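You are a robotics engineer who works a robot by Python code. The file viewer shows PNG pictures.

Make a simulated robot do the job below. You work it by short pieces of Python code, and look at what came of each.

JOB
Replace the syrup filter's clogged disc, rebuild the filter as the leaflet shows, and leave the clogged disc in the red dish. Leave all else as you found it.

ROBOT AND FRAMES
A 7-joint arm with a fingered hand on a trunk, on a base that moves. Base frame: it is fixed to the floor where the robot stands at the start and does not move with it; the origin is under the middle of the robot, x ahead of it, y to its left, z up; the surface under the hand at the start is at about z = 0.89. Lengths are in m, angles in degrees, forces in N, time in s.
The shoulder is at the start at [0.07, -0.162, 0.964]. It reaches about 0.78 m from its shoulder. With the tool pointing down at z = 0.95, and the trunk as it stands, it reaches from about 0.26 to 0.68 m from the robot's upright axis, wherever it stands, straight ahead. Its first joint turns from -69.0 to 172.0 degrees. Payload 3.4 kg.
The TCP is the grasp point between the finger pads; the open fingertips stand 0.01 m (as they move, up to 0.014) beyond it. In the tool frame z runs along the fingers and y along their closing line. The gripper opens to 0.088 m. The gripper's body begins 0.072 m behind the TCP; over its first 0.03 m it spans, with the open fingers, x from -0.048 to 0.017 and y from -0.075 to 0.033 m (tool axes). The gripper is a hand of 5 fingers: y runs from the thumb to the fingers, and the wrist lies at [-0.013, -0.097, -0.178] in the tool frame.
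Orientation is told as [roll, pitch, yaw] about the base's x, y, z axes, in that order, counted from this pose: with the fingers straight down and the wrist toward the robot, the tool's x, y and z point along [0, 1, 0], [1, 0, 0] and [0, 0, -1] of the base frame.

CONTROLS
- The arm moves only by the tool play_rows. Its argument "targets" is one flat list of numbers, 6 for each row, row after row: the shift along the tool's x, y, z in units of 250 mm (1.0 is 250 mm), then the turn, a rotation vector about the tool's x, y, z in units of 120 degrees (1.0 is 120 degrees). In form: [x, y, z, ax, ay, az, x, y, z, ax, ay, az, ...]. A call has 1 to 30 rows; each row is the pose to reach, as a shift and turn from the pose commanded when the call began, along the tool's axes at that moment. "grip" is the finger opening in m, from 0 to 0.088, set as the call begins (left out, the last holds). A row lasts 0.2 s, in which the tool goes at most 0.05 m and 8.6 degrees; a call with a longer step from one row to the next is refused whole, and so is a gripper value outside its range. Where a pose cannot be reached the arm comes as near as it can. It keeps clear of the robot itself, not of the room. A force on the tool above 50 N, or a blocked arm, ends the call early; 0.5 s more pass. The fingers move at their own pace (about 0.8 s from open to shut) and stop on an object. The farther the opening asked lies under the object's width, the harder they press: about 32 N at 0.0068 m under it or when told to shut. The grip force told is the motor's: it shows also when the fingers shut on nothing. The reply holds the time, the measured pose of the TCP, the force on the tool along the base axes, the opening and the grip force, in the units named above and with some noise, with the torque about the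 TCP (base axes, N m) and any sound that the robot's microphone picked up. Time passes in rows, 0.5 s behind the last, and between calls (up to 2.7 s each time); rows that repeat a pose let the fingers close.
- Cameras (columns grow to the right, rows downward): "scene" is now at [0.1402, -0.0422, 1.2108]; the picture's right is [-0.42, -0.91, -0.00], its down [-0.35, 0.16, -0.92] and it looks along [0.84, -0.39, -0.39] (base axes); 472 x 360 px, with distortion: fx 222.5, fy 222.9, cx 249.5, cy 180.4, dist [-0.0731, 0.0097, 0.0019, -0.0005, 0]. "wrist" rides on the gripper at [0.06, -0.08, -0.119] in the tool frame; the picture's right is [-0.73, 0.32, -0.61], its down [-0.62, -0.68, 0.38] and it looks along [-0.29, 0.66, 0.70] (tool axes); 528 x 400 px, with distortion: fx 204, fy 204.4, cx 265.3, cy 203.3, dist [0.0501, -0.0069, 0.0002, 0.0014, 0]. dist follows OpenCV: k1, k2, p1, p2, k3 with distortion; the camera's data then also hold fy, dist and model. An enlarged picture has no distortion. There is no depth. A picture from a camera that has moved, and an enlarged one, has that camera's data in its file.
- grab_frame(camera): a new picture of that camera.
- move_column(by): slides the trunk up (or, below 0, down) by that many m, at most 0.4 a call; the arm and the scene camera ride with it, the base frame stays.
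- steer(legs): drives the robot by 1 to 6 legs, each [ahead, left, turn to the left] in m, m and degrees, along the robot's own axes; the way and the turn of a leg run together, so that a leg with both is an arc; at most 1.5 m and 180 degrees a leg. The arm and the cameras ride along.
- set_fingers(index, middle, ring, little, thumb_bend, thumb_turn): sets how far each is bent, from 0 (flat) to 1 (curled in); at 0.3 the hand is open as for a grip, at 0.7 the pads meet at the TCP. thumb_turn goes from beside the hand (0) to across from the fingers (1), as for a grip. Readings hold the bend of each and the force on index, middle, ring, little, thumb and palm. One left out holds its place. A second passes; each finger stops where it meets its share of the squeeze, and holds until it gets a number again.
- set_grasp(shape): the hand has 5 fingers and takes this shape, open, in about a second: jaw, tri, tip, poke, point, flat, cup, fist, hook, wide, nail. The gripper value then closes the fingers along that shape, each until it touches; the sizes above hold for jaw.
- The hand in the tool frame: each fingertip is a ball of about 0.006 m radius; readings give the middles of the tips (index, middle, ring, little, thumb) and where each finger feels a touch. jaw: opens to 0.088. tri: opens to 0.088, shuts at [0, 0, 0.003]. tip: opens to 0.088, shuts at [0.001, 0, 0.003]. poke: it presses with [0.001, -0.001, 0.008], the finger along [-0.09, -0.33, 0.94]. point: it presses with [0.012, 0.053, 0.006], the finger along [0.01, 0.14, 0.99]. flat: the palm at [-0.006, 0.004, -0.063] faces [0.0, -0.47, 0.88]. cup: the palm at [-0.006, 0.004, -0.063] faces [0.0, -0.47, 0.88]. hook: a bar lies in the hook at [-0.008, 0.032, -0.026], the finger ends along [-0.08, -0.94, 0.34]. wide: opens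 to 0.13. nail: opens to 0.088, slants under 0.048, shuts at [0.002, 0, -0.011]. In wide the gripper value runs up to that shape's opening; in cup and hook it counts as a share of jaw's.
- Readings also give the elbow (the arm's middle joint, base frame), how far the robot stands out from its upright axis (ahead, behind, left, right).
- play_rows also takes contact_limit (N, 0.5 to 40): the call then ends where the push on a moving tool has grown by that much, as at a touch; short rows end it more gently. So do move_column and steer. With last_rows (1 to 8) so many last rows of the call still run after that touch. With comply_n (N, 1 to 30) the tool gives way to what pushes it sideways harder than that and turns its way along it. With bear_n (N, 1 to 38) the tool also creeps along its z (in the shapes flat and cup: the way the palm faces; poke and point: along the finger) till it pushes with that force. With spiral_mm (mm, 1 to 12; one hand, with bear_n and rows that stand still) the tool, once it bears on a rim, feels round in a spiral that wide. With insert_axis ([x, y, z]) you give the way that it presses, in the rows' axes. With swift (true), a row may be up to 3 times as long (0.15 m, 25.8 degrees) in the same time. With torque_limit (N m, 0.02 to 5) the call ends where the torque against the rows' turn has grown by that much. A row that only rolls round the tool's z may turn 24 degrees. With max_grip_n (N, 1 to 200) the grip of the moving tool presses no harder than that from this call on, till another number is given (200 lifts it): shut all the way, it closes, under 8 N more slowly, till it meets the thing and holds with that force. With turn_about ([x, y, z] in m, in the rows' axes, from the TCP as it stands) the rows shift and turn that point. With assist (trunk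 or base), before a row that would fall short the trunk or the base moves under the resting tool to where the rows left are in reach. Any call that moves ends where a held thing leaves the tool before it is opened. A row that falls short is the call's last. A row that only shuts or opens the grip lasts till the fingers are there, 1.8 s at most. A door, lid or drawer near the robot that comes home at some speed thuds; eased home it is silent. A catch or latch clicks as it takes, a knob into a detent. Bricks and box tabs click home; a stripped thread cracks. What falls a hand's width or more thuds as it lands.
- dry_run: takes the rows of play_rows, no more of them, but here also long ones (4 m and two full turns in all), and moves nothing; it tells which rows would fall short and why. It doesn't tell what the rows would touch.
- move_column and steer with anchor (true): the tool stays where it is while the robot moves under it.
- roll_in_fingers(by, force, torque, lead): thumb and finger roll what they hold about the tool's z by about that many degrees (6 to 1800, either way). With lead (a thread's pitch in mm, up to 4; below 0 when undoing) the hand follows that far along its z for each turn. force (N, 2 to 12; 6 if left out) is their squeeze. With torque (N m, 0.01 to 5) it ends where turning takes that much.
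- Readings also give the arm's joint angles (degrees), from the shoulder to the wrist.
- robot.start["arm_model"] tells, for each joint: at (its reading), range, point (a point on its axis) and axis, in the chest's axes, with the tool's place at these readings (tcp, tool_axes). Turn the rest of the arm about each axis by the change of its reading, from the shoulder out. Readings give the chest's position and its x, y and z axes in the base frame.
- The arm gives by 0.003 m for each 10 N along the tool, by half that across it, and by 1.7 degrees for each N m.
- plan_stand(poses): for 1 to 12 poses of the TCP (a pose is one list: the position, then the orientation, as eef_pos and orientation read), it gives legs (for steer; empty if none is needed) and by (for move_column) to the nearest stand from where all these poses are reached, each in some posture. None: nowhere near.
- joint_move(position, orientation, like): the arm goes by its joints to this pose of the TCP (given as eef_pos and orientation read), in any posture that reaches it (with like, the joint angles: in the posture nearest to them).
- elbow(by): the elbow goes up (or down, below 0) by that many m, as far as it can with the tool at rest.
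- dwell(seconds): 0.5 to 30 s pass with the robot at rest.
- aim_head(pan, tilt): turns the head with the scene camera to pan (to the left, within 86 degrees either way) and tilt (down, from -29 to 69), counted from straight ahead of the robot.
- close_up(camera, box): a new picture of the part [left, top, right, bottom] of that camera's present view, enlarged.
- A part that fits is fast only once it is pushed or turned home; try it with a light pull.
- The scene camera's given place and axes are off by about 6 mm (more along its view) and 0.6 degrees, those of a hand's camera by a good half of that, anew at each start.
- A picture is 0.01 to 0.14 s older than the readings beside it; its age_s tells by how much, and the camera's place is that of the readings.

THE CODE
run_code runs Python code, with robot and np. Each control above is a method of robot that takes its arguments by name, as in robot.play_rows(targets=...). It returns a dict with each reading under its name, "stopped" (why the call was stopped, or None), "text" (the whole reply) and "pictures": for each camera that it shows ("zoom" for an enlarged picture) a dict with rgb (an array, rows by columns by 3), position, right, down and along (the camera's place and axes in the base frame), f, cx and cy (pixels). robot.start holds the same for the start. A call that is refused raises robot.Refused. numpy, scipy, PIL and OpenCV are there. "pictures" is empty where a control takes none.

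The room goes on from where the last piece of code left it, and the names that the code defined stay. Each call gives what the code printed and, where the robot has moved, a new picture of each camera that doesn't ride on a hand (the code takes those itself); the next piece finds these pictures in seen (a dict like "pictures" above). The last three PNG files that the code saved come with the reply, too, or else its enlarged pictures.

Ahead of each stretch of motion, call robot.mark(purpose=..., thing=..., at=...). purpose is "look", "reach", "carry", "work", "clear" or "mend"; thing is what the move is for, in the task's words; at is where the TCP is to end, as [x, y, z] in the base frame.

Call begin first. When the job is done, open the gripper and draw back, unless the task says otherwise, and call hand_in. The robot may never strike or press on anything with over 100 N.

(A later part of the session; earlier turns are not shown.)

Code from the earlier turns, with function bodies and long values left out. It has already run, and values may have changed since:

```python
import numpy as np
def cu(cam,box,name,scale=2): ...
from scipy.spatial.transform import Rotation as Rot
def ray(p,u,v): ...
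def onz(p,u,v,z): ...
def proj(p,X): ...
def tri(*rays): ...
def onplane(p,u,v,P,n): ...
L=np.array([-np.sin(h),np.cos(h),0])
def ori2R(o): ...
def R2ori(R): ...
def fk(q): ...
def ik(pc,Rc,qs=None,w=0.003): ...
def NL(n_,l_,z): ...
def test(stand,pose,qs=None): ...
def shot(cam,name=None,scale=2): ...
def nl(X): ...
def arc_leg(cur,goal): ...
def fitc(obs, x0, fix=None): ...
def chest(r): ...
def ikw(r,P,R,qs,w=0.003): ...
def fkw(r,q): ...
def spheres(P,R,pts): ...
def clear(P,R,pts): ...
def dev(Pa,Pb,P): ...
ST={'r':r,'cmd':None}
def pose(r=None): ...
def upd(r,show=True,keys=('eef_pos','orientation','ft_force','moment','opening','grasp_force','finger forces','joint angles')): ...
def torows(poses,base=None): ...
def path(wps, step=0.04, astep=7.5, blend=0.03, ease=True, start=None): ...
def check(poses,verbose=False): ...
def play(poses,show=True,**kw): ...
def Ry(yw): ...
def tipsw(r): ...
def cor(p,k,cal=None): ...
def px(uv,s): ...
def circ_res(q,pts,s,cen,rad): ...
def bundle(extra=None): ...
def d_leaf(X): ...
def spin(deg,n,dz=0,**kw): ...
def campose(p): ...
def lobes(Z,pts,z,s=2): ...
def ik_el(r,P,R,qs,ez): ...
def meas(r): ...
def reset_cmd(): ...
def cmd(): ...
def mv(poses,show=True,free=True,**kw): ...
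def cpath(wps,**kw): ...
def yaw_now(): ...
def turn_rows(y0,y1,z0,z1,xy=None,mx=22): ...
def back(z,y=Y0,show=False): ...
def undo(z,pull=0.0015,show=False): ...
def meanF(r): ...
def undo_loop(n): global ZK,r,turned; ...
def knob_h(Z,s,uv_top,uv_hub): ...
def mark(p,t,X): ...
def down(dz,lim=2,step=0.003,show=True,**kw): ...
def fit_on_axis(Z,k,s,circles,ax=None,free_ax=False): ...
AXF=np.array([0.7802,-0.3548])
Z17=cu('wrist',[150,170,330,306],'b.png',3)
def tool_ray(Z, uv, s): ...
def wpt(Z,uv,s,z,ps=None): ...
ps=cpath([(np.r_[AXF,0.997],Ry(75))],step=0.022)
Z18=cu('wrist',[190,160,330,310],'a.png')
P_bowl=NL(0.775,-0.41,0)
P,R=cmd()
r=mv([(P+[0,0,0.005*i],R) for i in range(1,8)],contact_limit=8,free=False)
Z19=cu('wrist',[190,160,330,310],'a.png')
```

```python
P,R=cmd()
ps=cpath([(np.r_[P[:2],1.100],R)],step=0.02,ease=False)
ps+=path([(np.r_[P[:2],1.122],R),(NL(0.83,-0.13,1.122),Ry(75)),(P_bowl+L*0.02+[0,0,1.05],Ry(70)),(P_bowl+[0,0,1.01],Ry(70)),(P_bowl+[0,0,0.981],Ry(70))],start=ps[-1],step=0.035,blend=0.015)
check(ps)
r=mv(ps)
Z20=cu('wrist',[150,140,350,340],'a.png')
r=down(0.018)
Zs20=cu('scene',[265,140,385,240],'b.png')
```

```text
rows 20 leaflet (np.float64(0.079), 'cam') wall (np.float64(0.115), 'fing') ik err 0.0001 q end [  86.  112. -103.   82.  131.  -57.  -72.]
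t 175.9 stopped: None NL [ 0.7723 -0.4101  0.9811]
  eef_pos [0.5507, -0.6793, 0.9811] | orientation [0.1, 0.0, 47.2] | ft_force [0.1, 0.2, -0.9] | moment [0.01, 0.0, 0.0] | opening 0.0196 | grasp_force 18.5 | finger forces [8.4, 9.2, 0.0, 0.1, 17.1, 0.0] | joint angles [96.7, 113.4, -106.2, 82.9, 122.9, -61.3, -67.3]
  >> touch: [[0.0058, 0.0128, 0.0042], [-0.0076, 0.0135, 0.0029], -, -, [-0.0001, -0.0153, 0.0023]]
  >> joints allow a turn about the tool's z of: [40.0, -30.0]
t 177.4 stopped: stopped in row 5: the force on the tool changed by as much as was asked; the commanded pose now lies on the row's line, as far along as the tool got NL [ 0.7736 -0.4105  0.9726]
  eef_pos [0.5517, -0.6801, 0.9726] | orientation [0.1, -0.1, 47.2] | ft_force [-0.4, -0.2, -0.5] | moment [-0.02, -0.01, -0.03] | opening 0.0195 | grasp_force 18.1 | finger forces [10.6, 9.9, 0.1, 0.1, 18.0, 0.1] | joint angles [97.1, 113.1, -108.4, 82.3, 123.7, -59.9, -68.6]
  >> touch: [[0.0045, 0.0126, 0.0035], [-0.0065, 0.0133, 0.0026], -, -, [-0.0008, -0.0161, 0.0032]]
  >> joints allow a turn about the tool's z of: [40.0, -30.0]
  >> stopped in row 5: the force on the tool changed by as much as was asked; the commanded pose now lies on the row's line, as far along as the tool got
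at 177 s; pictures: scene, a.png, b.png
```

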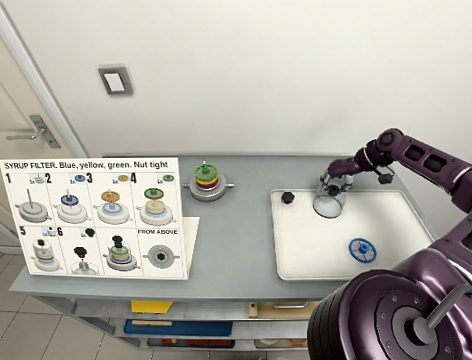

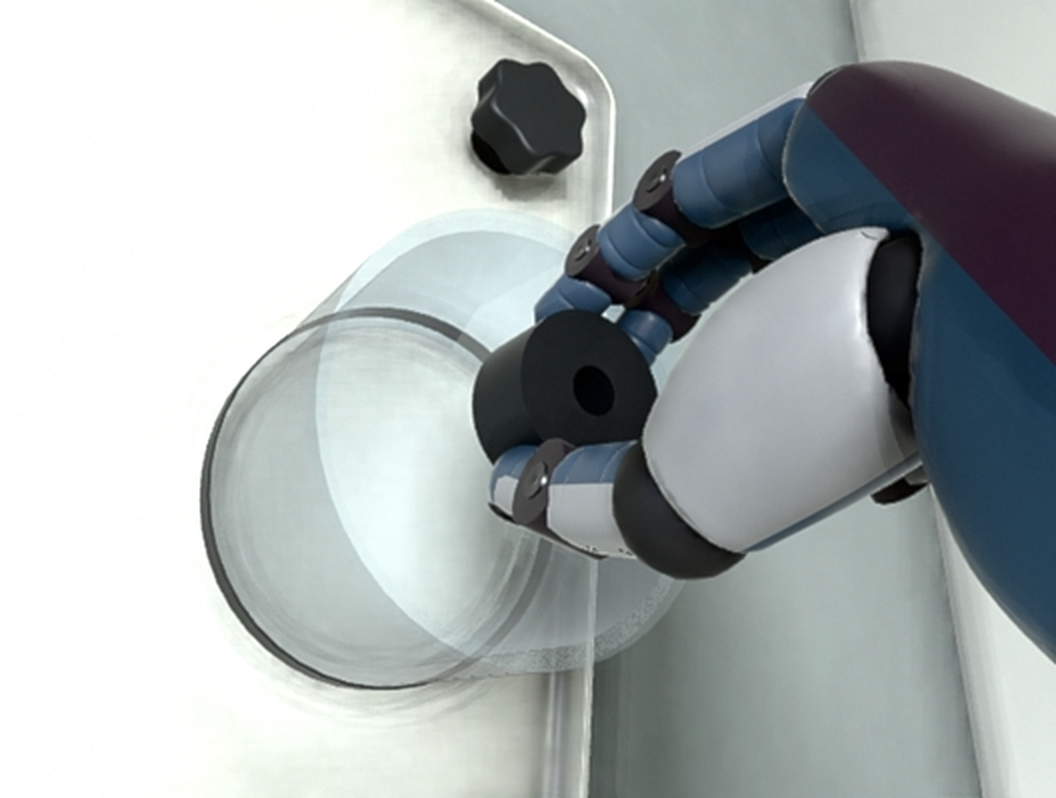

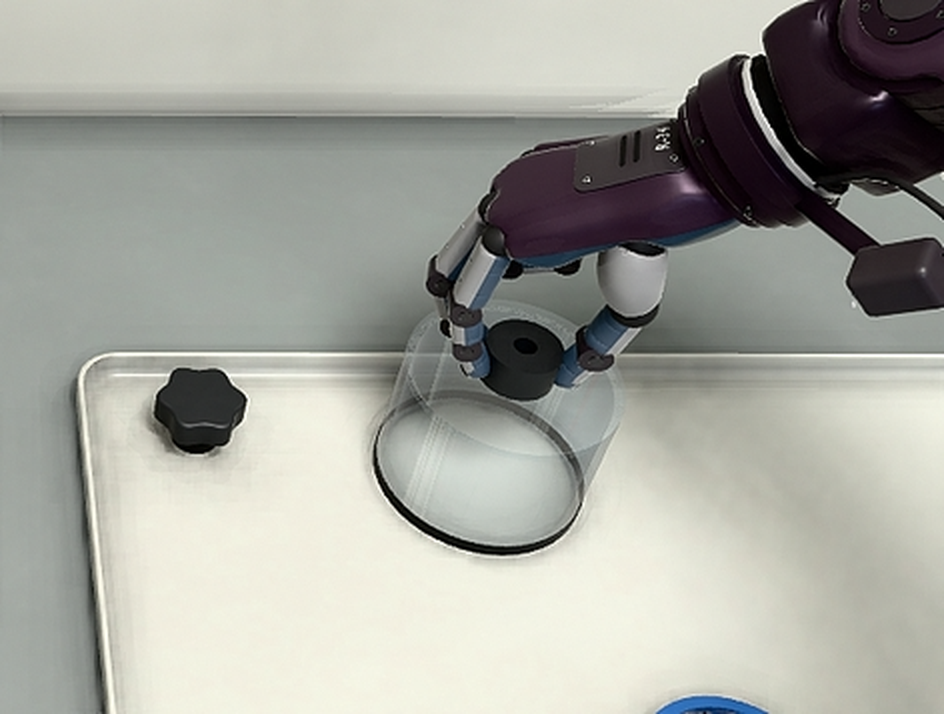

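```python
BOWL_TRAY=cmd()
P,R=cmd()
mark('clear','clear bowl',P+[0,0,0.03])
r=mv([(P,R)],grip=0.044,show=False)
Zbt=cu('wrist',[150,140,350,340],'c.png')
ZG=0.9765
mark('reach','green disc',np.r_[AXF,ZG])
ps=cpath([(P+[0,0,0.05],R),(NL(0.82,-0.2,1.05),Ry(75)),(np.r_[AXF,1.05],Ry(75)),(np.r_[AXF,1.02],Ry(75))],step=0.045,blend=0.02,ease=False)
ps+=path([(np.r_[AXF,ZG],Ry(75))],start=ps[-1],step=0.018)
check(ps)
r=mv(ps,grip=0.038)
Z21=cu('wrist',[190,160,330,310],'a.png');Zs21=cu('scene',[180,145,230,195],'b.png')
```

```text
rows 16 leaflet (np.float64(0.077), 'cam') wall (np.float64(0.115), 'fing') ik err 0.0 q end [ 73.  56. -76.  64.  99. -53. -30.]
t 182.5 stopped: None NL [ 0.8604 -0.0215  0.9772]
  eef_pos [0.7836, -0.356, 0.9772] | orientation [-0.2, 0.1, 51.5] | ft_force [1.1, -0.9, 4.2] | moment [0.0, -0.06, -0.02] | opening 0.0384 | grasp_force 0.1 | finger forces [1.5, 1.9, 0.1, 0.0, 1.8, 0.0] | joint angles [82.0, 56.6, -92.1, 63.4, 108.3, -47.0, -31.5]
  >> touch: [[0.0103, 0.0264, 0.0108], [-0.0097, 0.0227, 0.0107], -, -, [0.0026, -0.0291, 0.0089]]
  >> joints allow a turn about the tool's z of: [130.0, -30.0]
at 183 s; pictures: scene, c.png, a.png, b.png
```

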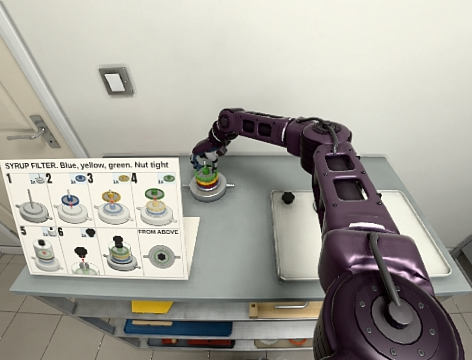

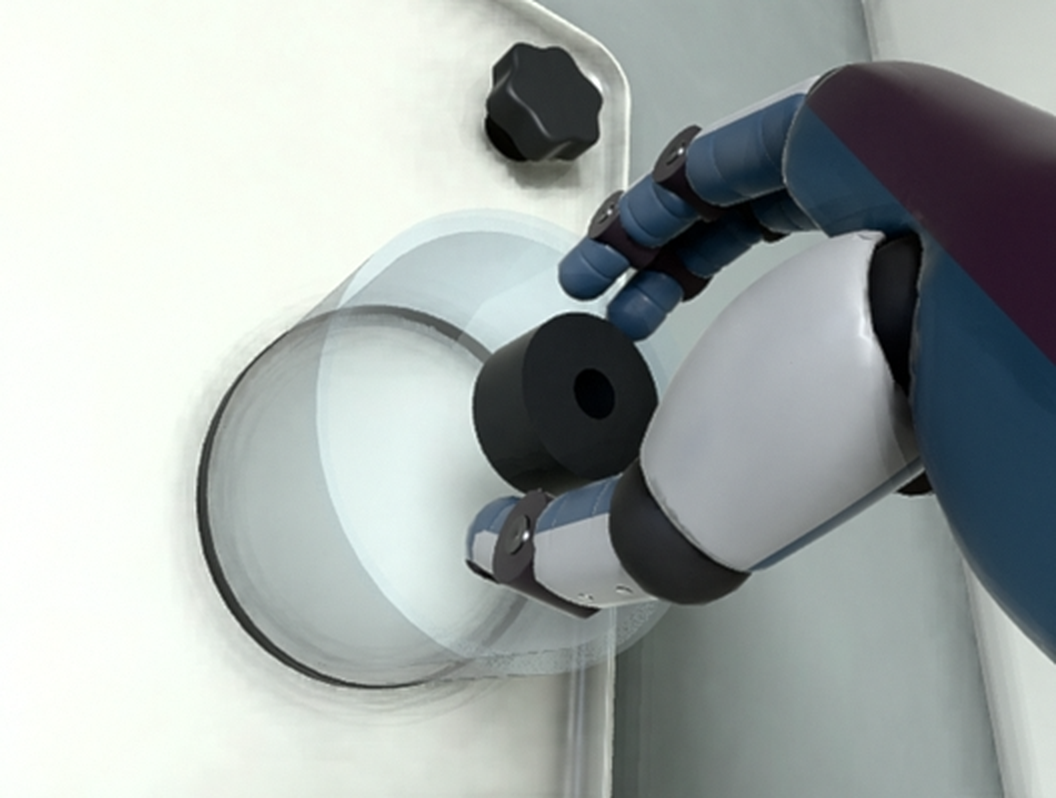

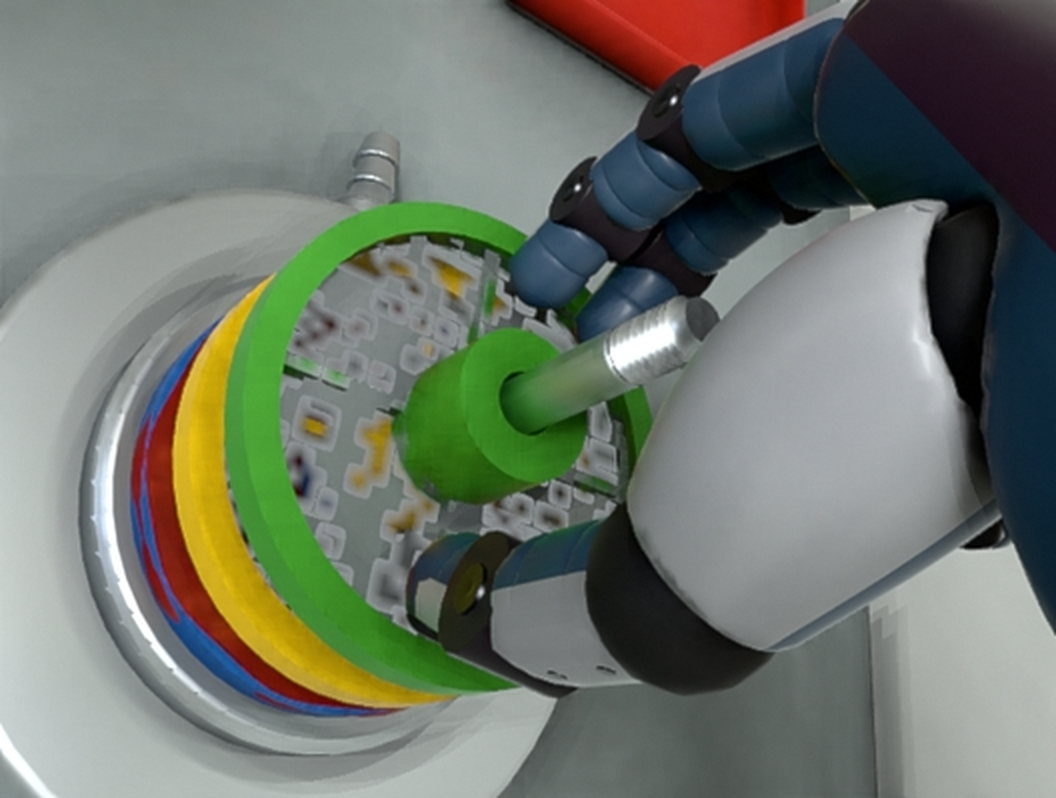

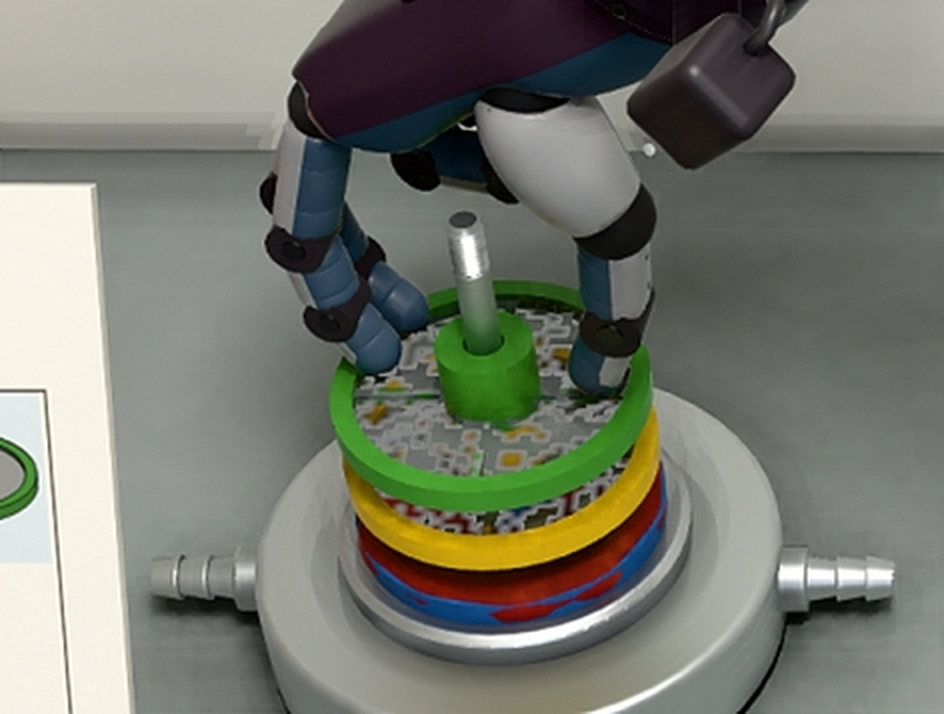

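```python
Pm_,Rm_=meas(r);print('meas',Pm_,R2ori(Rm_),'cmd',cmd()[0],R2ori(cmd()[1]))
def tool_pt(Z,uv,s,zt):
    o,d=tool_ray(Z,uv,s);return o+d*(zt-o[2])/d[2]
print('hub in tool',tool_pt(Z21,(526,403),2,0.9772-0.979),'tip',tool_pt(Z21,(702,320),2,0.9772-1.0145))
print('bowl hub in tool (held on rod)',tool_pt(Z19,(561,409),2,0.997-1.001),tool_pt(Z18,(624,374),2,0.997-1.0145))
print('world',wpt(Z21,(526,403),2,0.979,(Pm_,Rm_)),wpt(Z21,(702,320),2,1.0145,(Pm_,Rm_)))
```

```text
meas [ 0.7839 -0.3561  0.9776] [-0.1526  0.0341 51.4757] cmd [ 0.7815 -0.3553  0.9769] [-0.0533  0.0121 51.8168]
hub in tool [ 0.0035 -0.0007 -0.0018] tip [ 0.004  -0.0015 -0.0373]
bowl hub in tool (held on rod) [-0.0007  0.0006 -0.004 ] [-0.0003  0.0014 -0.0175]
world [ 0.781  -0.3544  0.979 ] [ 0.7802 -0.3546  1.0145]
at 183 s; pictures: none, as the robot has not moved
```

```python
AXF=np.array([0.7804,-0.3546])
def mv(poses,show=True,free=True,**kw):
    P0,R0_=cmd()
    r=robot.play_rows(targets=torows(poses,cmd()),**kw);upd(r,show)
    P,R=meas(r);Pc,Rc=poses[-1];v=ST['cmd'][2]+0.03+(np.linalg.norm(Pc-P0)/0.2)**2
    if r['stopped']:
        pl=[(P0,R0_)]+list(poses);best=None
        for (A,Ra),(B,Rb) in zip(pl[:-1],pl[1:]):
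            for t in np.linspace(0,1,21):
                X=A+t*(B-A);Rx=Rot.from_rotvec(t*Rot.from_matrix(Rb@Ra.T).as_rotvec()).as_matrix()@Ra
                e=np.linalg.norm(X-P)+0.1*Rot.from_matrix(Rx@R.T).magnitude()
                if best is None or e<best[0]: best=(e,X,Rx)
        Pc,Rc=best[1:];v+=0.3
    if 'bear_n' in kw or 'comply_n' in kw or np.linalg.norm(P-Pc)>0.007:
        ST['cmd']=[P,R,1.0];return r
    if free:
        k=v/(v+1);Pc=Pc+k*(P-Pc);Rc=Rot.from_rotvec(0.2*Rot.from_matrix(R@Rc.T).as_rotvec()).as_matrix()@Rc;v*=(1-k)
    ST['cmd']=[Pc,Rc,v]
    return r
ST['cmd']=[np.array([0.7838,-0.3560,0.9766]),ori2R([-0.05,0.0,51.6]),0.4]
ZG=0.9795
r=mv([(np.r_[AXF,ZG],Ry(75))],show=False)
P,R=cmd()
r=mv([(P,R)]*2,grip=0.0,max_grip_n=12,free=False);print(r['fingertips'])
Z22=cu('wrist',[190,160,330,310],'a.png');Zs22=cu('scene',[180,145,230,195],'b.png')
```

```text
t 184.1 stopped: None NL [ 0.8569 -0.0222  0.9784]
  eef_pos [0.7801, -0.3552, 0.9784] | orientation [0.0, 0.1, 52.1] | ft_force [0.8, -0.6, 4.0] | moment [0.02, 0.01, -0.03] | opening 0.0115 | grasp_force 6.6 | finger forces [2.3, 1.4, 0.0, 0.0, 4.5, 0.1] | joint angles [82.2, 57.3, -92.1, 65.0, 107.9, -47.0, -30.9]
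  >> mean force: [0.05, -0.1, 2.43]
  >> touch: [[0.0053, 0.0106, 0.0056], [-0.0056, 0.0097, 0.0039], -, -, [0.0008, -0.0144, 0.0067]]
  >> joints allow a turn about the tool's z of: [130.0, -30.0]
[[0.0075, 0.0132, 0.0043], [-0.0066, 0.0127, 0.004], [-0.0215, -0.0058, -0.0468], [-0.0304, -0.0067, -0.0506], [0.0002, -0.0163, 0.0028]]
at 184 s; pictures: scene, a.png, b.png
```

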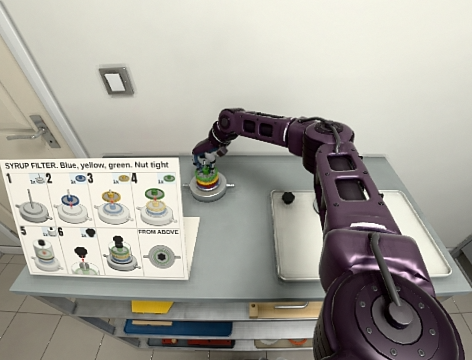

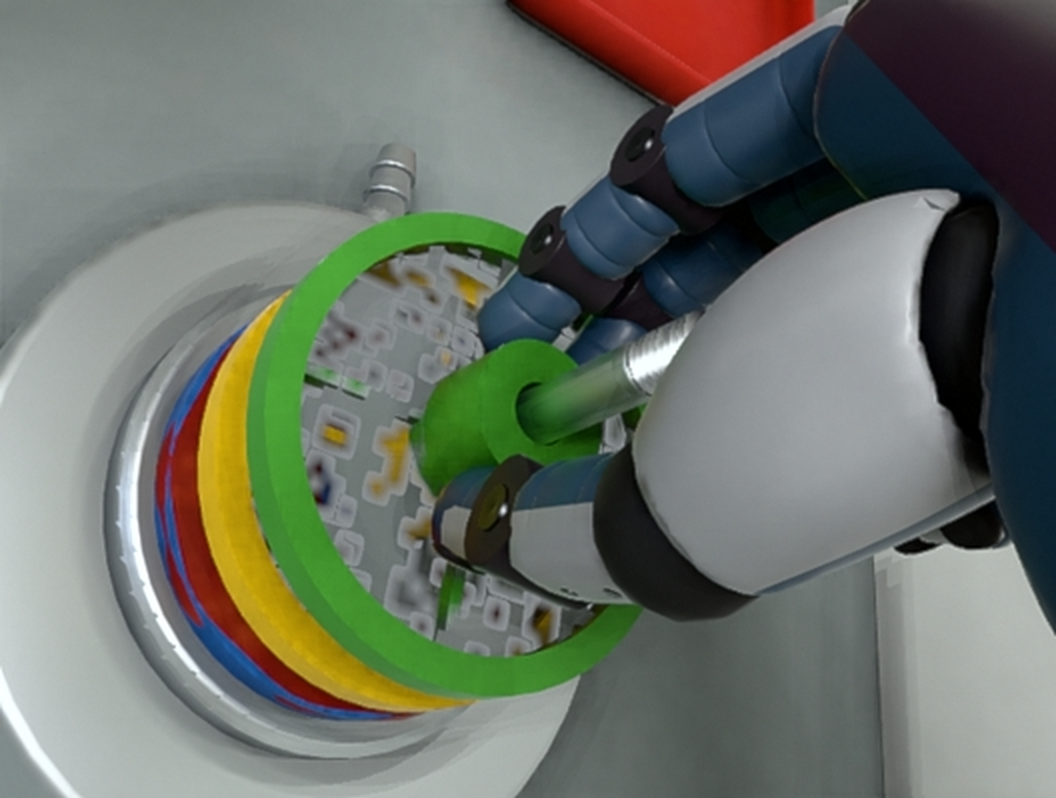

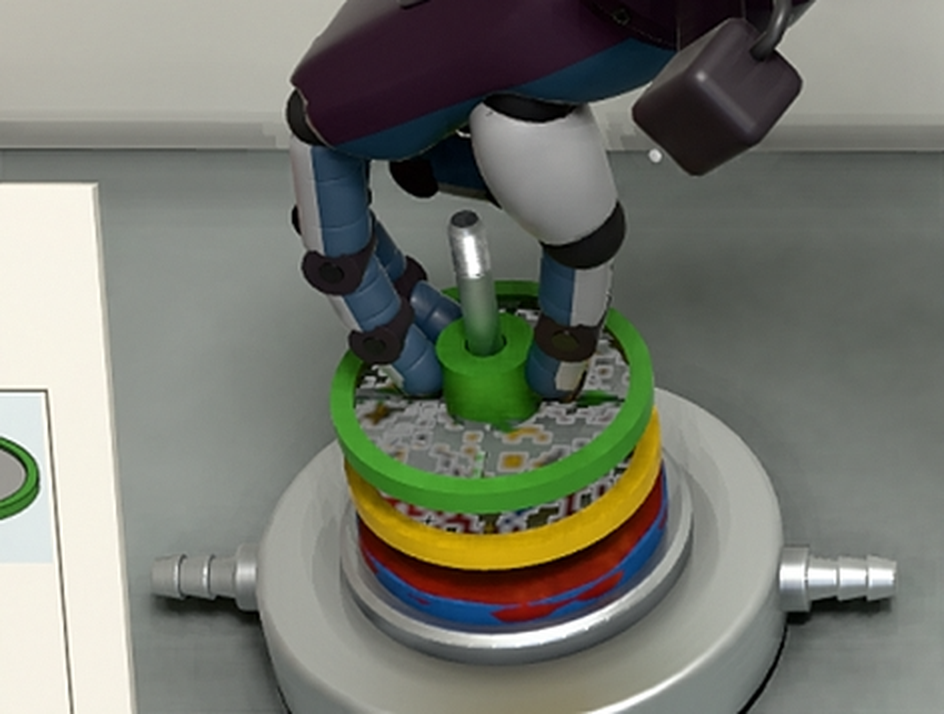

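```python
GREEN_ON=cmd()
P_green=NL(0.695,-0.305,0)
mark('carry','green disc',P_green+[0,0,0.911])
P,R=cmd()
r=mv([(P+[0,0,0.005*i],R) for i in range(1,13)],contact_limit=9,free=False);print(r['fingertips'])
Z23=cu('wrist',[190,160,330,310],'a.png');Zs23=cu('scene',[170,125,240,195],'b.png')
```

```text
t 187.0 stopped: None NL [ 0.8569 -0.02    1.0379]
  eef_pos [0.781, -0.3532, 1.0379] | orientation [0.0, 0.1, 52.1] | ft_force [-0.5, 0.1, -0.2] | moment [-0.03, -0.02, 0.01] | opening 0.0129 | grasp_force 11.7 | finger forces [7.1, 6.9, 0.0, 0.1, 12.2, 0.0] | joint angles [91.7, 58.4, -94.8, 67.1, 108.0, -53.4, -27.3]
  >> touch: [[0.0054, 0.0096, 0.0028], [-0.0043, 0.011, 0.0027], -, -, [-0.0004, -0.0097, 0.0029]]
  >> joints allow a turn about the tool's z of: [120.0, -30.0]
[[0.0075, 0.0132, 0.0043], [-0.0066, 0.0137, 0.0024], [-0.0212, -0.0047, -0.054], [-0.0313, -0.0063, -0.0578], [0.0001, -0.0127, 0.0023]]
at 187 s; pictures: scene, a.png, b.png
```

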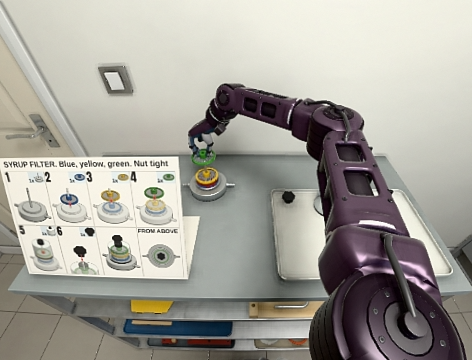

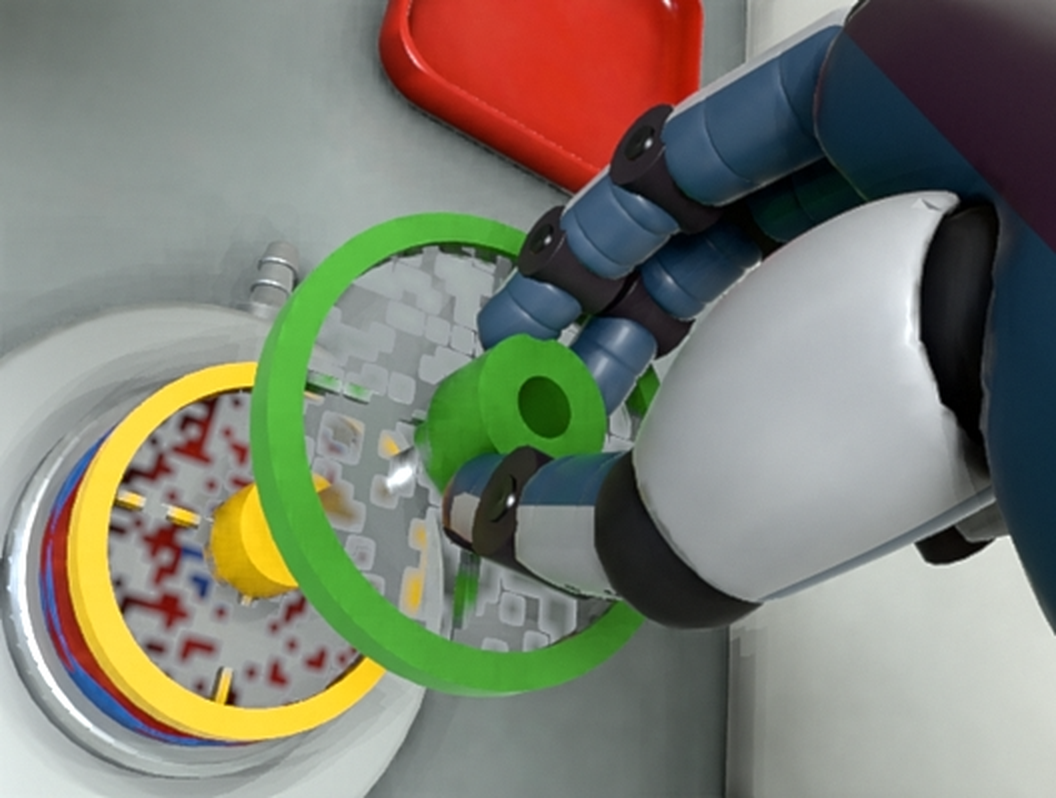

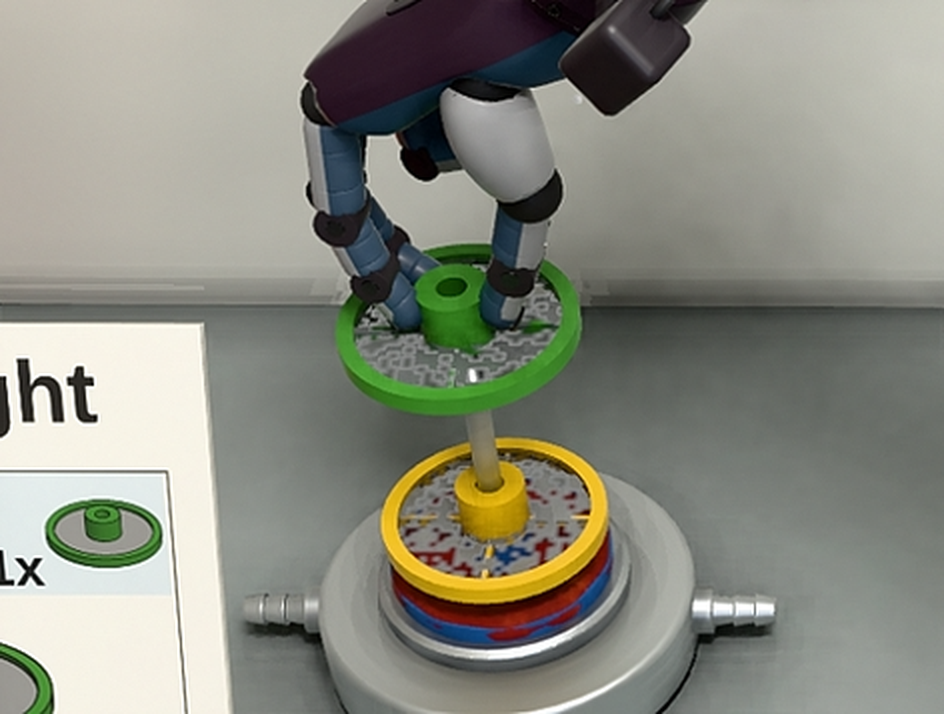

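```python
Zg_held=Z23
P,R=cmd()
ps=cpath([(P+[0,0,0.014],R),(NL(0.80,-0.14,1.045),Ry(72)),(P_green+[0,0,0.965],Ry(65)),(P_green+[0,0,0.920],Ry(65))],step=0.04,blend=0.014)
check(ps)
r=mv(ps)
r=down(0.018)
Zs24=cu('scene',[260,160,390,280],'b.png');Z24=cu('wrist',[190,160,330,310],'a.png')
```

```text
rows 13 leaflet (np.float64(0.081), 'cam') wall (np.float64(0.117), 'fing') ik err 0.0 q end [  63.  112. -101.  114.  114.  -19.  -42.]
t 190.0 stopped: None NL [ 0.6929 -0.3065  0.9194]
  eef_pos [0.5181, -0.5529, 0.9194] | orientation [0.3, 0.2, 42.1] | ft_force [0.8, -0.6, -0.1] | moment [-0.05, 0.0, 0.01] | opening 0.0127 | grasp_force 11.8 | finger forces [6.9, 5.9, 0.0, 0.1, 11.6, 0.0] | joint angles [82.6, 114.2, -113.4, 114.5, 102.9, -28.2, -35.4]
  >> touch: [[0.0061, 0.0108, 0.0033], [-0.0046, 0.0101, 0.0037], -, -, [-0.0003, -0.0107, 0.0026]]
  >> joints allow a turn about the tool's z of: [0.0, -80.0]
t 191.6 stopped: stopped in row 5: the force on the tool changed by as much as was asked; the commanded pose now lies on the row's line, as far along as the tool got NL [ 0.6941 -0.3082  0.9108]
  eef_pos [0.5185, -0.5549, 0.9108] | orientation [0.3, 0.2, 42.1] | ft_force [-1.1, -0.9, 2.0] | moment [0.02, -0.03, 0.01] | opening 0.0127 | grasp_force 12.2 | finger forces [7.2, 6.4, 0.0, 0.0, 12.9, 0.0] | joint angles [82.8, 113.2, -115.5, 113.3, 103.7, -26.3, -36.8]
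  >> touch: [[0.0047, 0.0101, 0.0035], [-0.0052, 0.01, 0.0045], -, -, [-0.0002, -0.0106, 0.0036]]
  >> joints allow a turn about the tool's z of: [0.0, -90.0]
  >> stopped in row 5: the force on the tool changed by as much as was asked; the commanded pose now lies on the row's line, as far along as the tool got
at 192 s; pictures: scene, b.png, a.png
```

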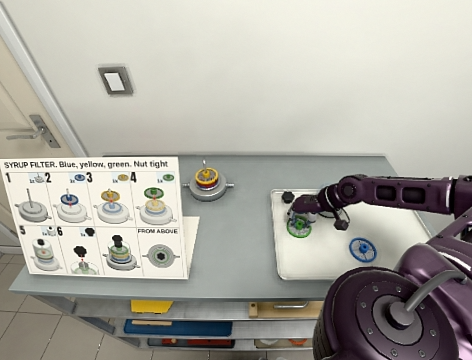

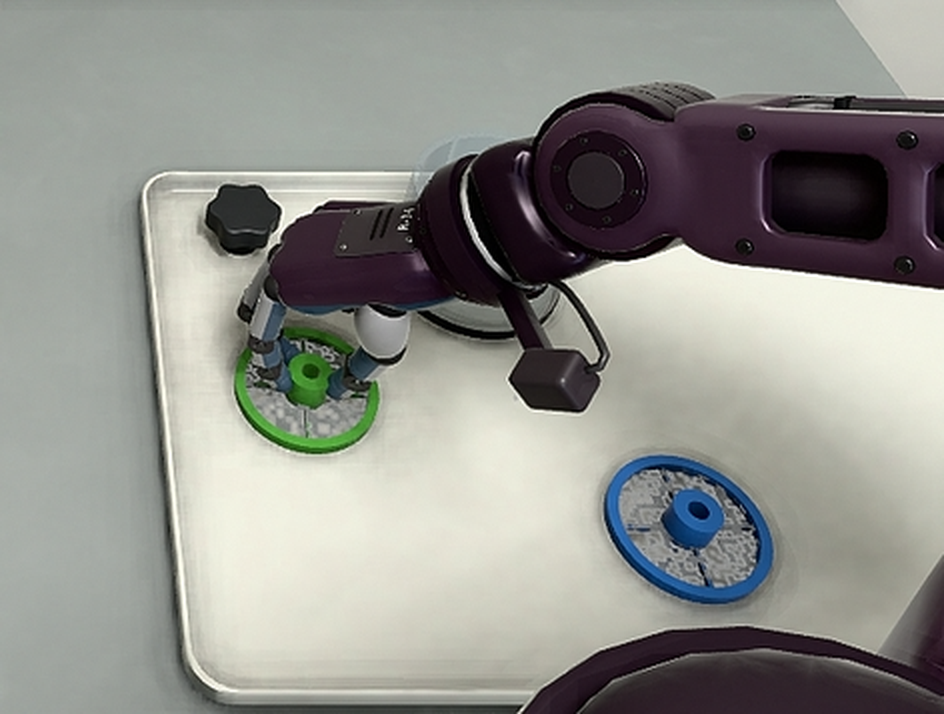

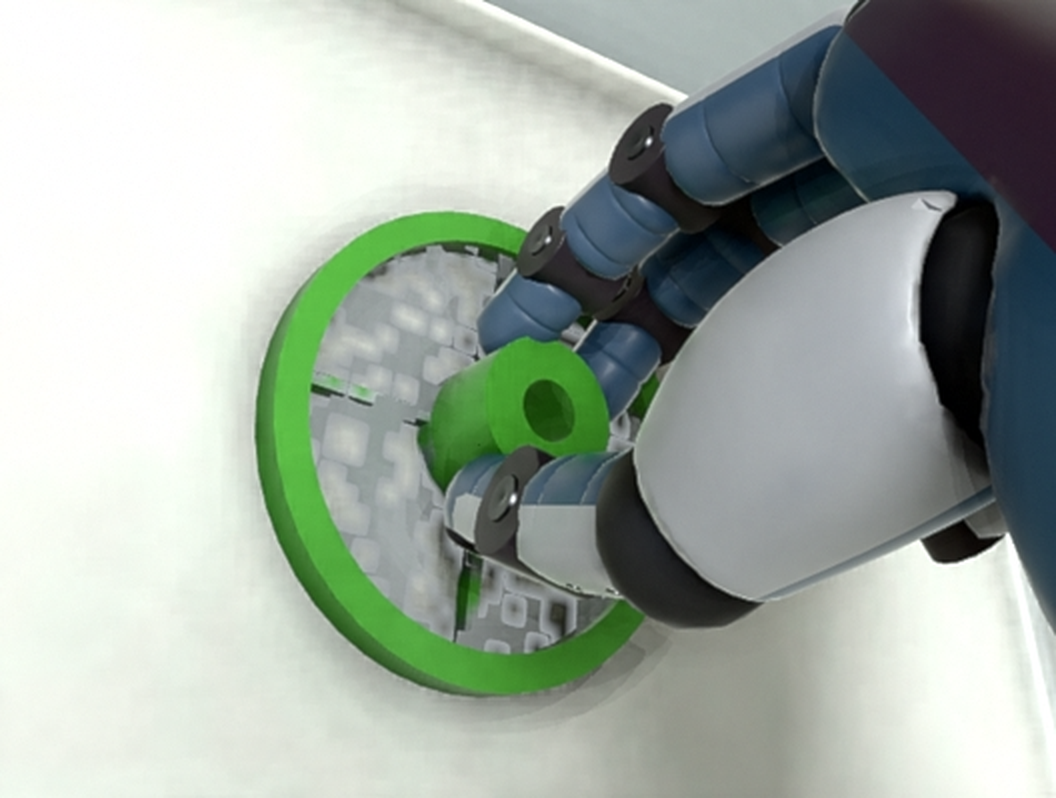

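```python
GREEN_TRAY=cmd()
P,R=cmd()
mark('clear','green disc',P+[0,0,0.03])
r=mv([(P,R)],grip=0.036,show=False);Zgt=cu('wrist',[190,160,330,310],'c.png');GREEN_TRAY=cmd()
ZY=0.962
mark('reach','yellow disc',np.r_[AXF,ZY])
ps=cpath([(P+[0,0,0.055],R),(NL(0.80,-0.14,1.05),Ry(72)),(np.r_[AXF,1.055],Ry(75)),(np.r_[AXF,0.99],Ry(75))],step=0.042,blend=0.018)
check(ps)
r=mv(ps)
Z25=cu('wrist',[190,160,330,310],'a.png');Zs25=cu('scene',[180,140,230,190],'b.png');print(cmd()[0])
```

```text
rows 14 leaflet (np.float64(0.076), 'cam') wall (np.float64(0.115), 'fing') ik err 0.0 q end [ 76.  57. -77.  64. 100. -54. -29.]
t 197.2 stopped: None NL [ 0.8561 -0.0215  0.9875]
  eef_pos [0.7796, -0.3543, 0.9875] | orientation [-0.3, 0.3, 51.7] | ft_force [0.5, 1.1, -0.7] | moment [-0.01, 0.0, -0.01] | opening 0.0366 | grasp_force 0.1 | finger forces [0.1, 0.0, 0.0, 0.0, 0.0, 0.1] | joint angles [78.6, 57.4, -83.7, 65.6, 102.2, -50.9, -28.5]
  >> joints allow a turn about the tool's z of: [130.0, -30.0]
[ 0.7803 -0.3539  0.988 ]
at 197 s; pictures: scene, c.png, a.png, b.png
```

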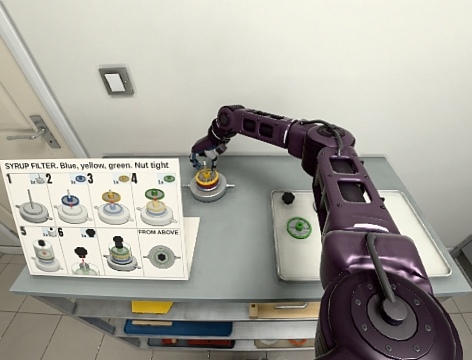

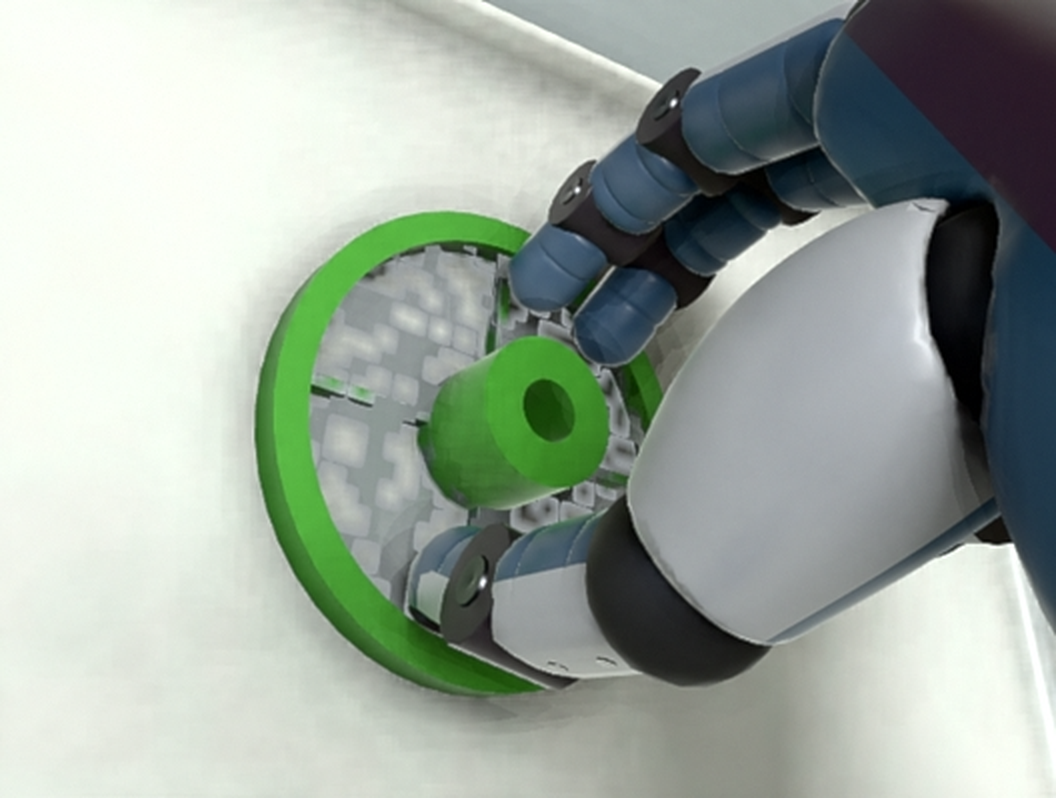

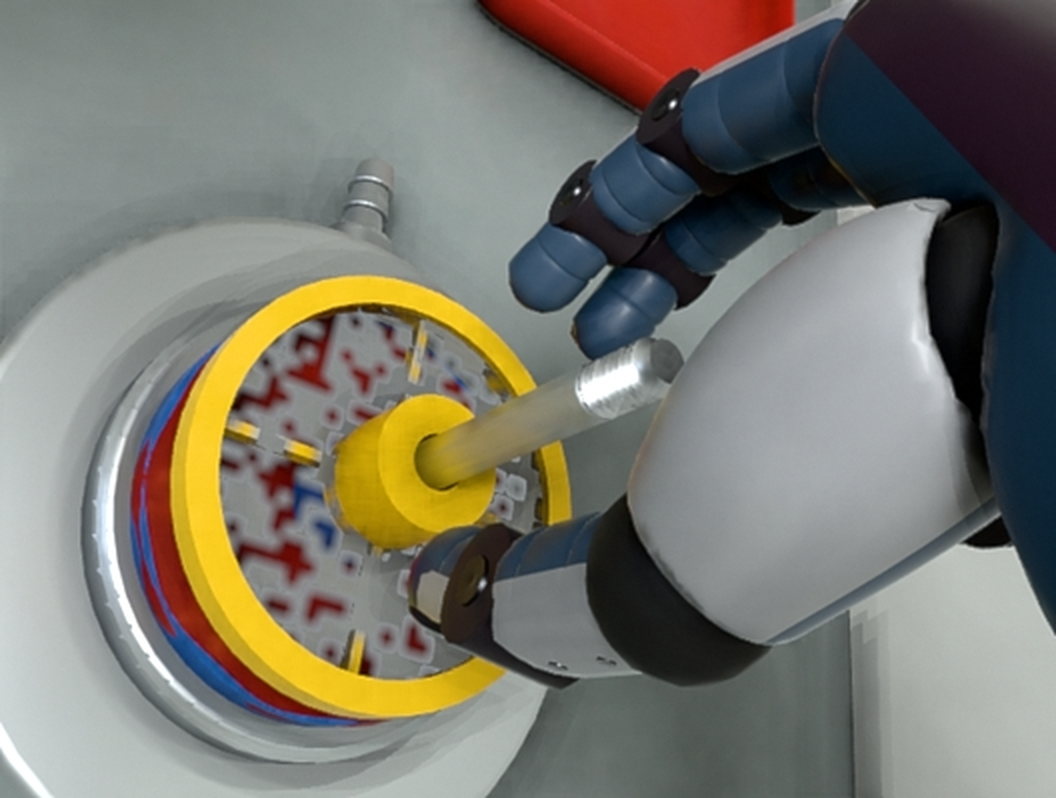

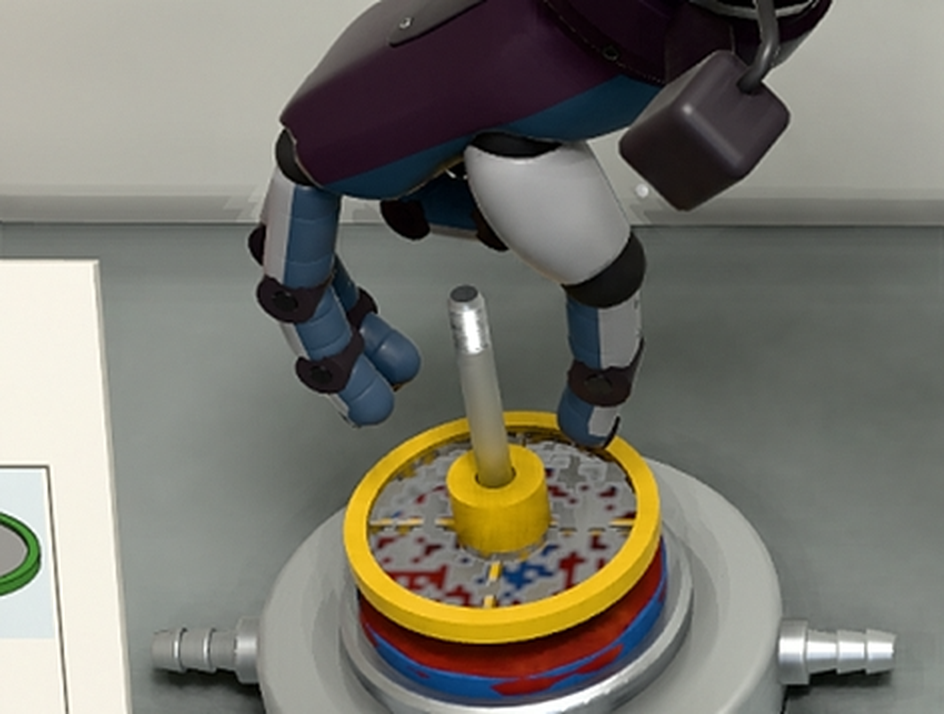

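```python
print('hub',wpt(Z25,(437,461),2,0.961),'tip',wpt(Z25,(667,360),2,1.0145))
ps=cpath([(np.r_[AXF,ZY],Ry(75))],step=0.005,ease=False)
r=mv(ps,contact_limit=3)
if not r['stopped']:
    P,R=cmd()
    r=mv([(P,R)]*2,grip=0.0,max_grip_n=12,free=False);print(r['fingertips'])
Z26=cu('wrist',[190,160,330,310],'a.png');Zs26=cu('scene',[180,145,230,195],'b.png')
```

```text
hub [ 0.7805 -0.3536  0.961 ] tip [ 0.7805 -0.3539  1.0145]
t 198.9 stopped: None NL [ 0.8566 -0.022   0.9611]
  eef_pos [0.7799, -0.355, 0.9611] | orientation [-0.2, 0.3, 51.7] | ft_force [0.2, -0.2, 0.6] | moment [-0.06, -0.04, 0.02] | opening 0.0366 | grasp_force 0.1 | finger forces [0.1, 0.0, 0.0, 0.1, 0.1, 0.1] | joint angles [78.0, 56.6, -87.4, 64.0, 105.3, -47.3, -31.0]
  >> joints allow a turn about the tool's z of: [130.0, -30.0]
t 200.4 stopped: None NL [ 0.8563 -0.0219  0.9609]
  eef_pos [0.7797, -0.3548, 0.9609] | orientation [-0.2, 0.3, 51.7] | ft_force [-0.2, -0.9, -0.3] | moment [-0.01, -0.03, 0.01] | opening 0.0144 | grasp_force 12.2 | finger forces [5.7, 4.5, 0.0, 0.1, 10.5, 0.0] | joint angles [78.0, 56.6, -87.4, 64.1, 105.1, -47.2, -30.9]
  >> mean force: [0.25, 0.18, 0.03]
  >> touch: [[0.0065, 0.0103, 0.0039], [-0.0047, 0.0088, 0.0039], -, -, [0.0006, -0.0094, 0.0022]]
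  >> joints allow a turn about the tool's z of: [130.0, -30.0]
[[0.0079, 0.0115, 0.0045], [-0.0083, 0.0128, 0.0032], [-0.0204, -0.0052, -0.0489], [-0.0308, -0.0066, -0.055], [0.0001, -0.0134, 0.0026]]
at 200 s; pictures: scene, a.png, b.png
```

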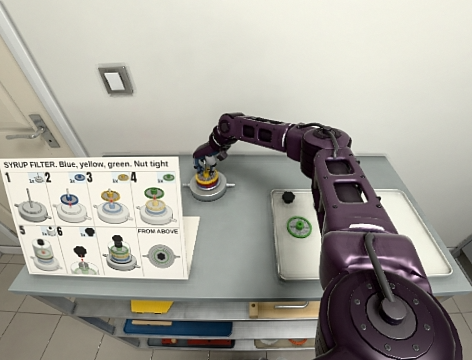

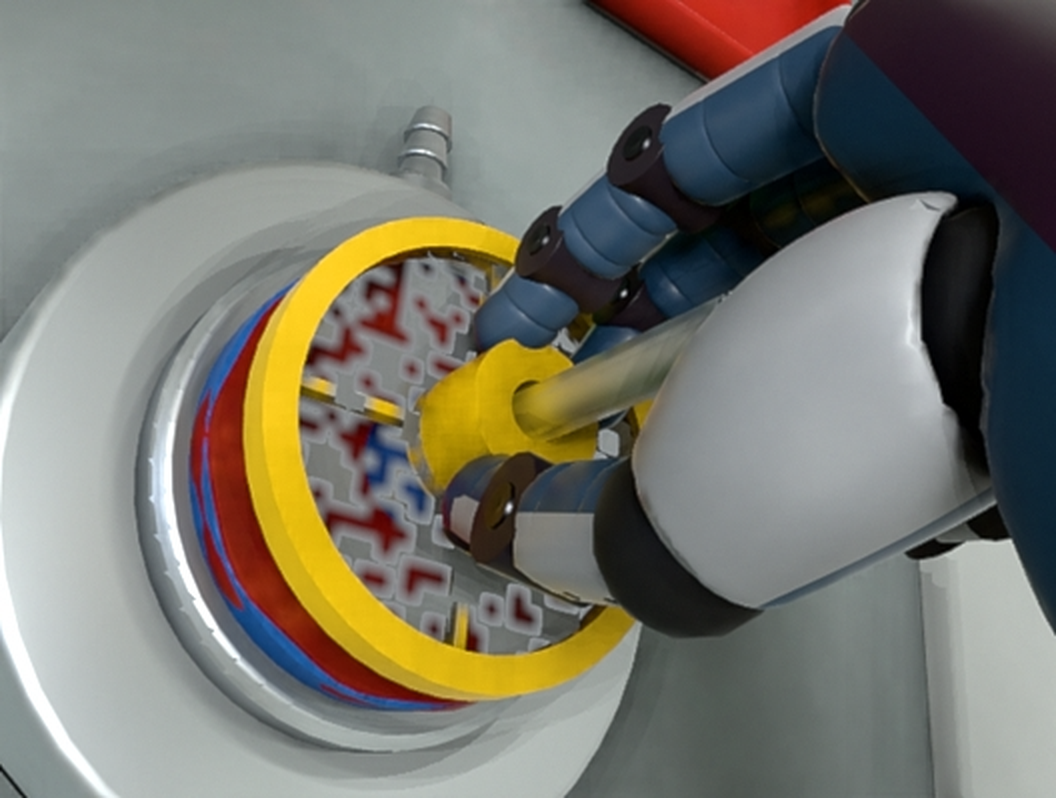

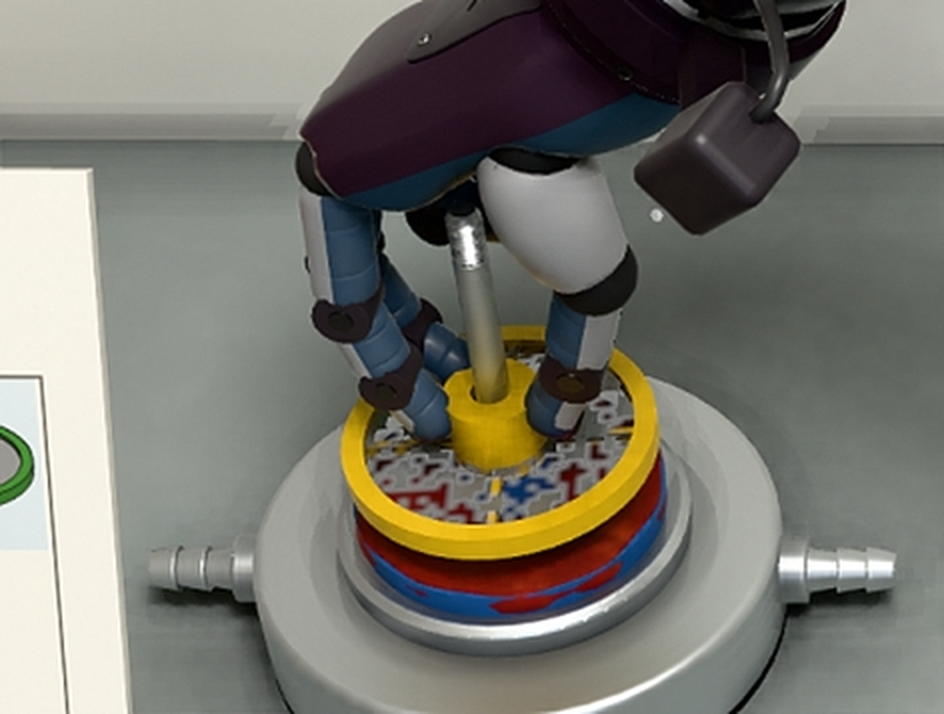

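```python
YELLOW_ON=cmd()
P_yel=NL(0.608,-0.305,0)
P,R=cmd()
up=[(P+[0,0,0.0055*i],R) for i in range(1,15)]
for yw in(65,80):
    ps=path([(P+[0,0,0.092],R),(NL(0.78,-0.14,1.045),Ry(75)),(P_yel+[0,0,0.965],Ry(yw)),(P_yel+[0,0,0.920],Ry(yw))],start=up[-1],step=0.04,blend=0.014)
    check(ps);print(robot.dry_run(targets=torows(ps,cmd()))['text'][:200])
mark('carry','yellow disc',P_yel+[0,0,0.911])
r=mv(up,contact_limit=6,free=False);print(r['fingertips'])
Z27=cu('wrist',[190,160,330,310],'a.png');Zs27=cu('scene',[170,125,240,195],'b.png')
```

```text
rows 14 leaflet (np.float64(0.081), 'cam') wall (np.float64(0.119), 'fing') ik err 0.0001 q end [  43.  118. -100.  132.    5.   -2.   64.]
every row is in reach
fingertips at the last pose, as now bent (base frame): [[0.444, -0.505, 0.917], [0.455, -0.517, 0.918], [0.451, -0.538, 0.97], [0.456, -0.546, 0.976], [0.43, -0.529, 0.919]]
rows 14 leaflet (np.float64(0.081), 'cam') wall (np.float64(0.119), 'fing') ik err 0.0 q end [  64.  119. -109.  127.  117.  -21.  -61.]
every row is in reach
fingertips at the last pose, as now bent (base frame): [[0.441, -0.505, 0.917], [0.454, -0.514, 0.918], [0.456, -0.535, 0.97], [0.462, -0.542, 0.976], [0.433, -0.531, 0.919]]
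t 203.9 stopped: None NL [ 0.8572 -0.0208  1.039 ]
  eef_pos [0.7809, -0.3541, 1.039] | orientation [-0.1, 0.3, 52.3] | ft_force [1.0, 0.5, 0.1] | moment [0.03, 0.01, 0.02] | opening 0.0134 | grasp_force 12.6 | finger forces [7.2, 6.1, 0.0, 0.0, 11.1, 0.0] | joint angles [86.2, 58.1, -84.8, 66.6, 102.7, -57.3, -26.6]
  >> touch: [[0.0063, 0.0093, 0.003], [-0.0055, 0.0093, 0.0036], -, -, [-0.0002, -0.0096, 0.0021]]
  >> joints allow a turn about the tool's z of: [120.0, -30.0]
[[0.0078, 0.012, 0.0029], [-0.0075, 0.0109, 0.0027], [-0.0209, -0.0039, -0.0554], [-0.031, -0.004, -0.0595], [0.0001, -0.0134, 0.0026]]
at 204 s; pictures: scene, a.png, b.png
```

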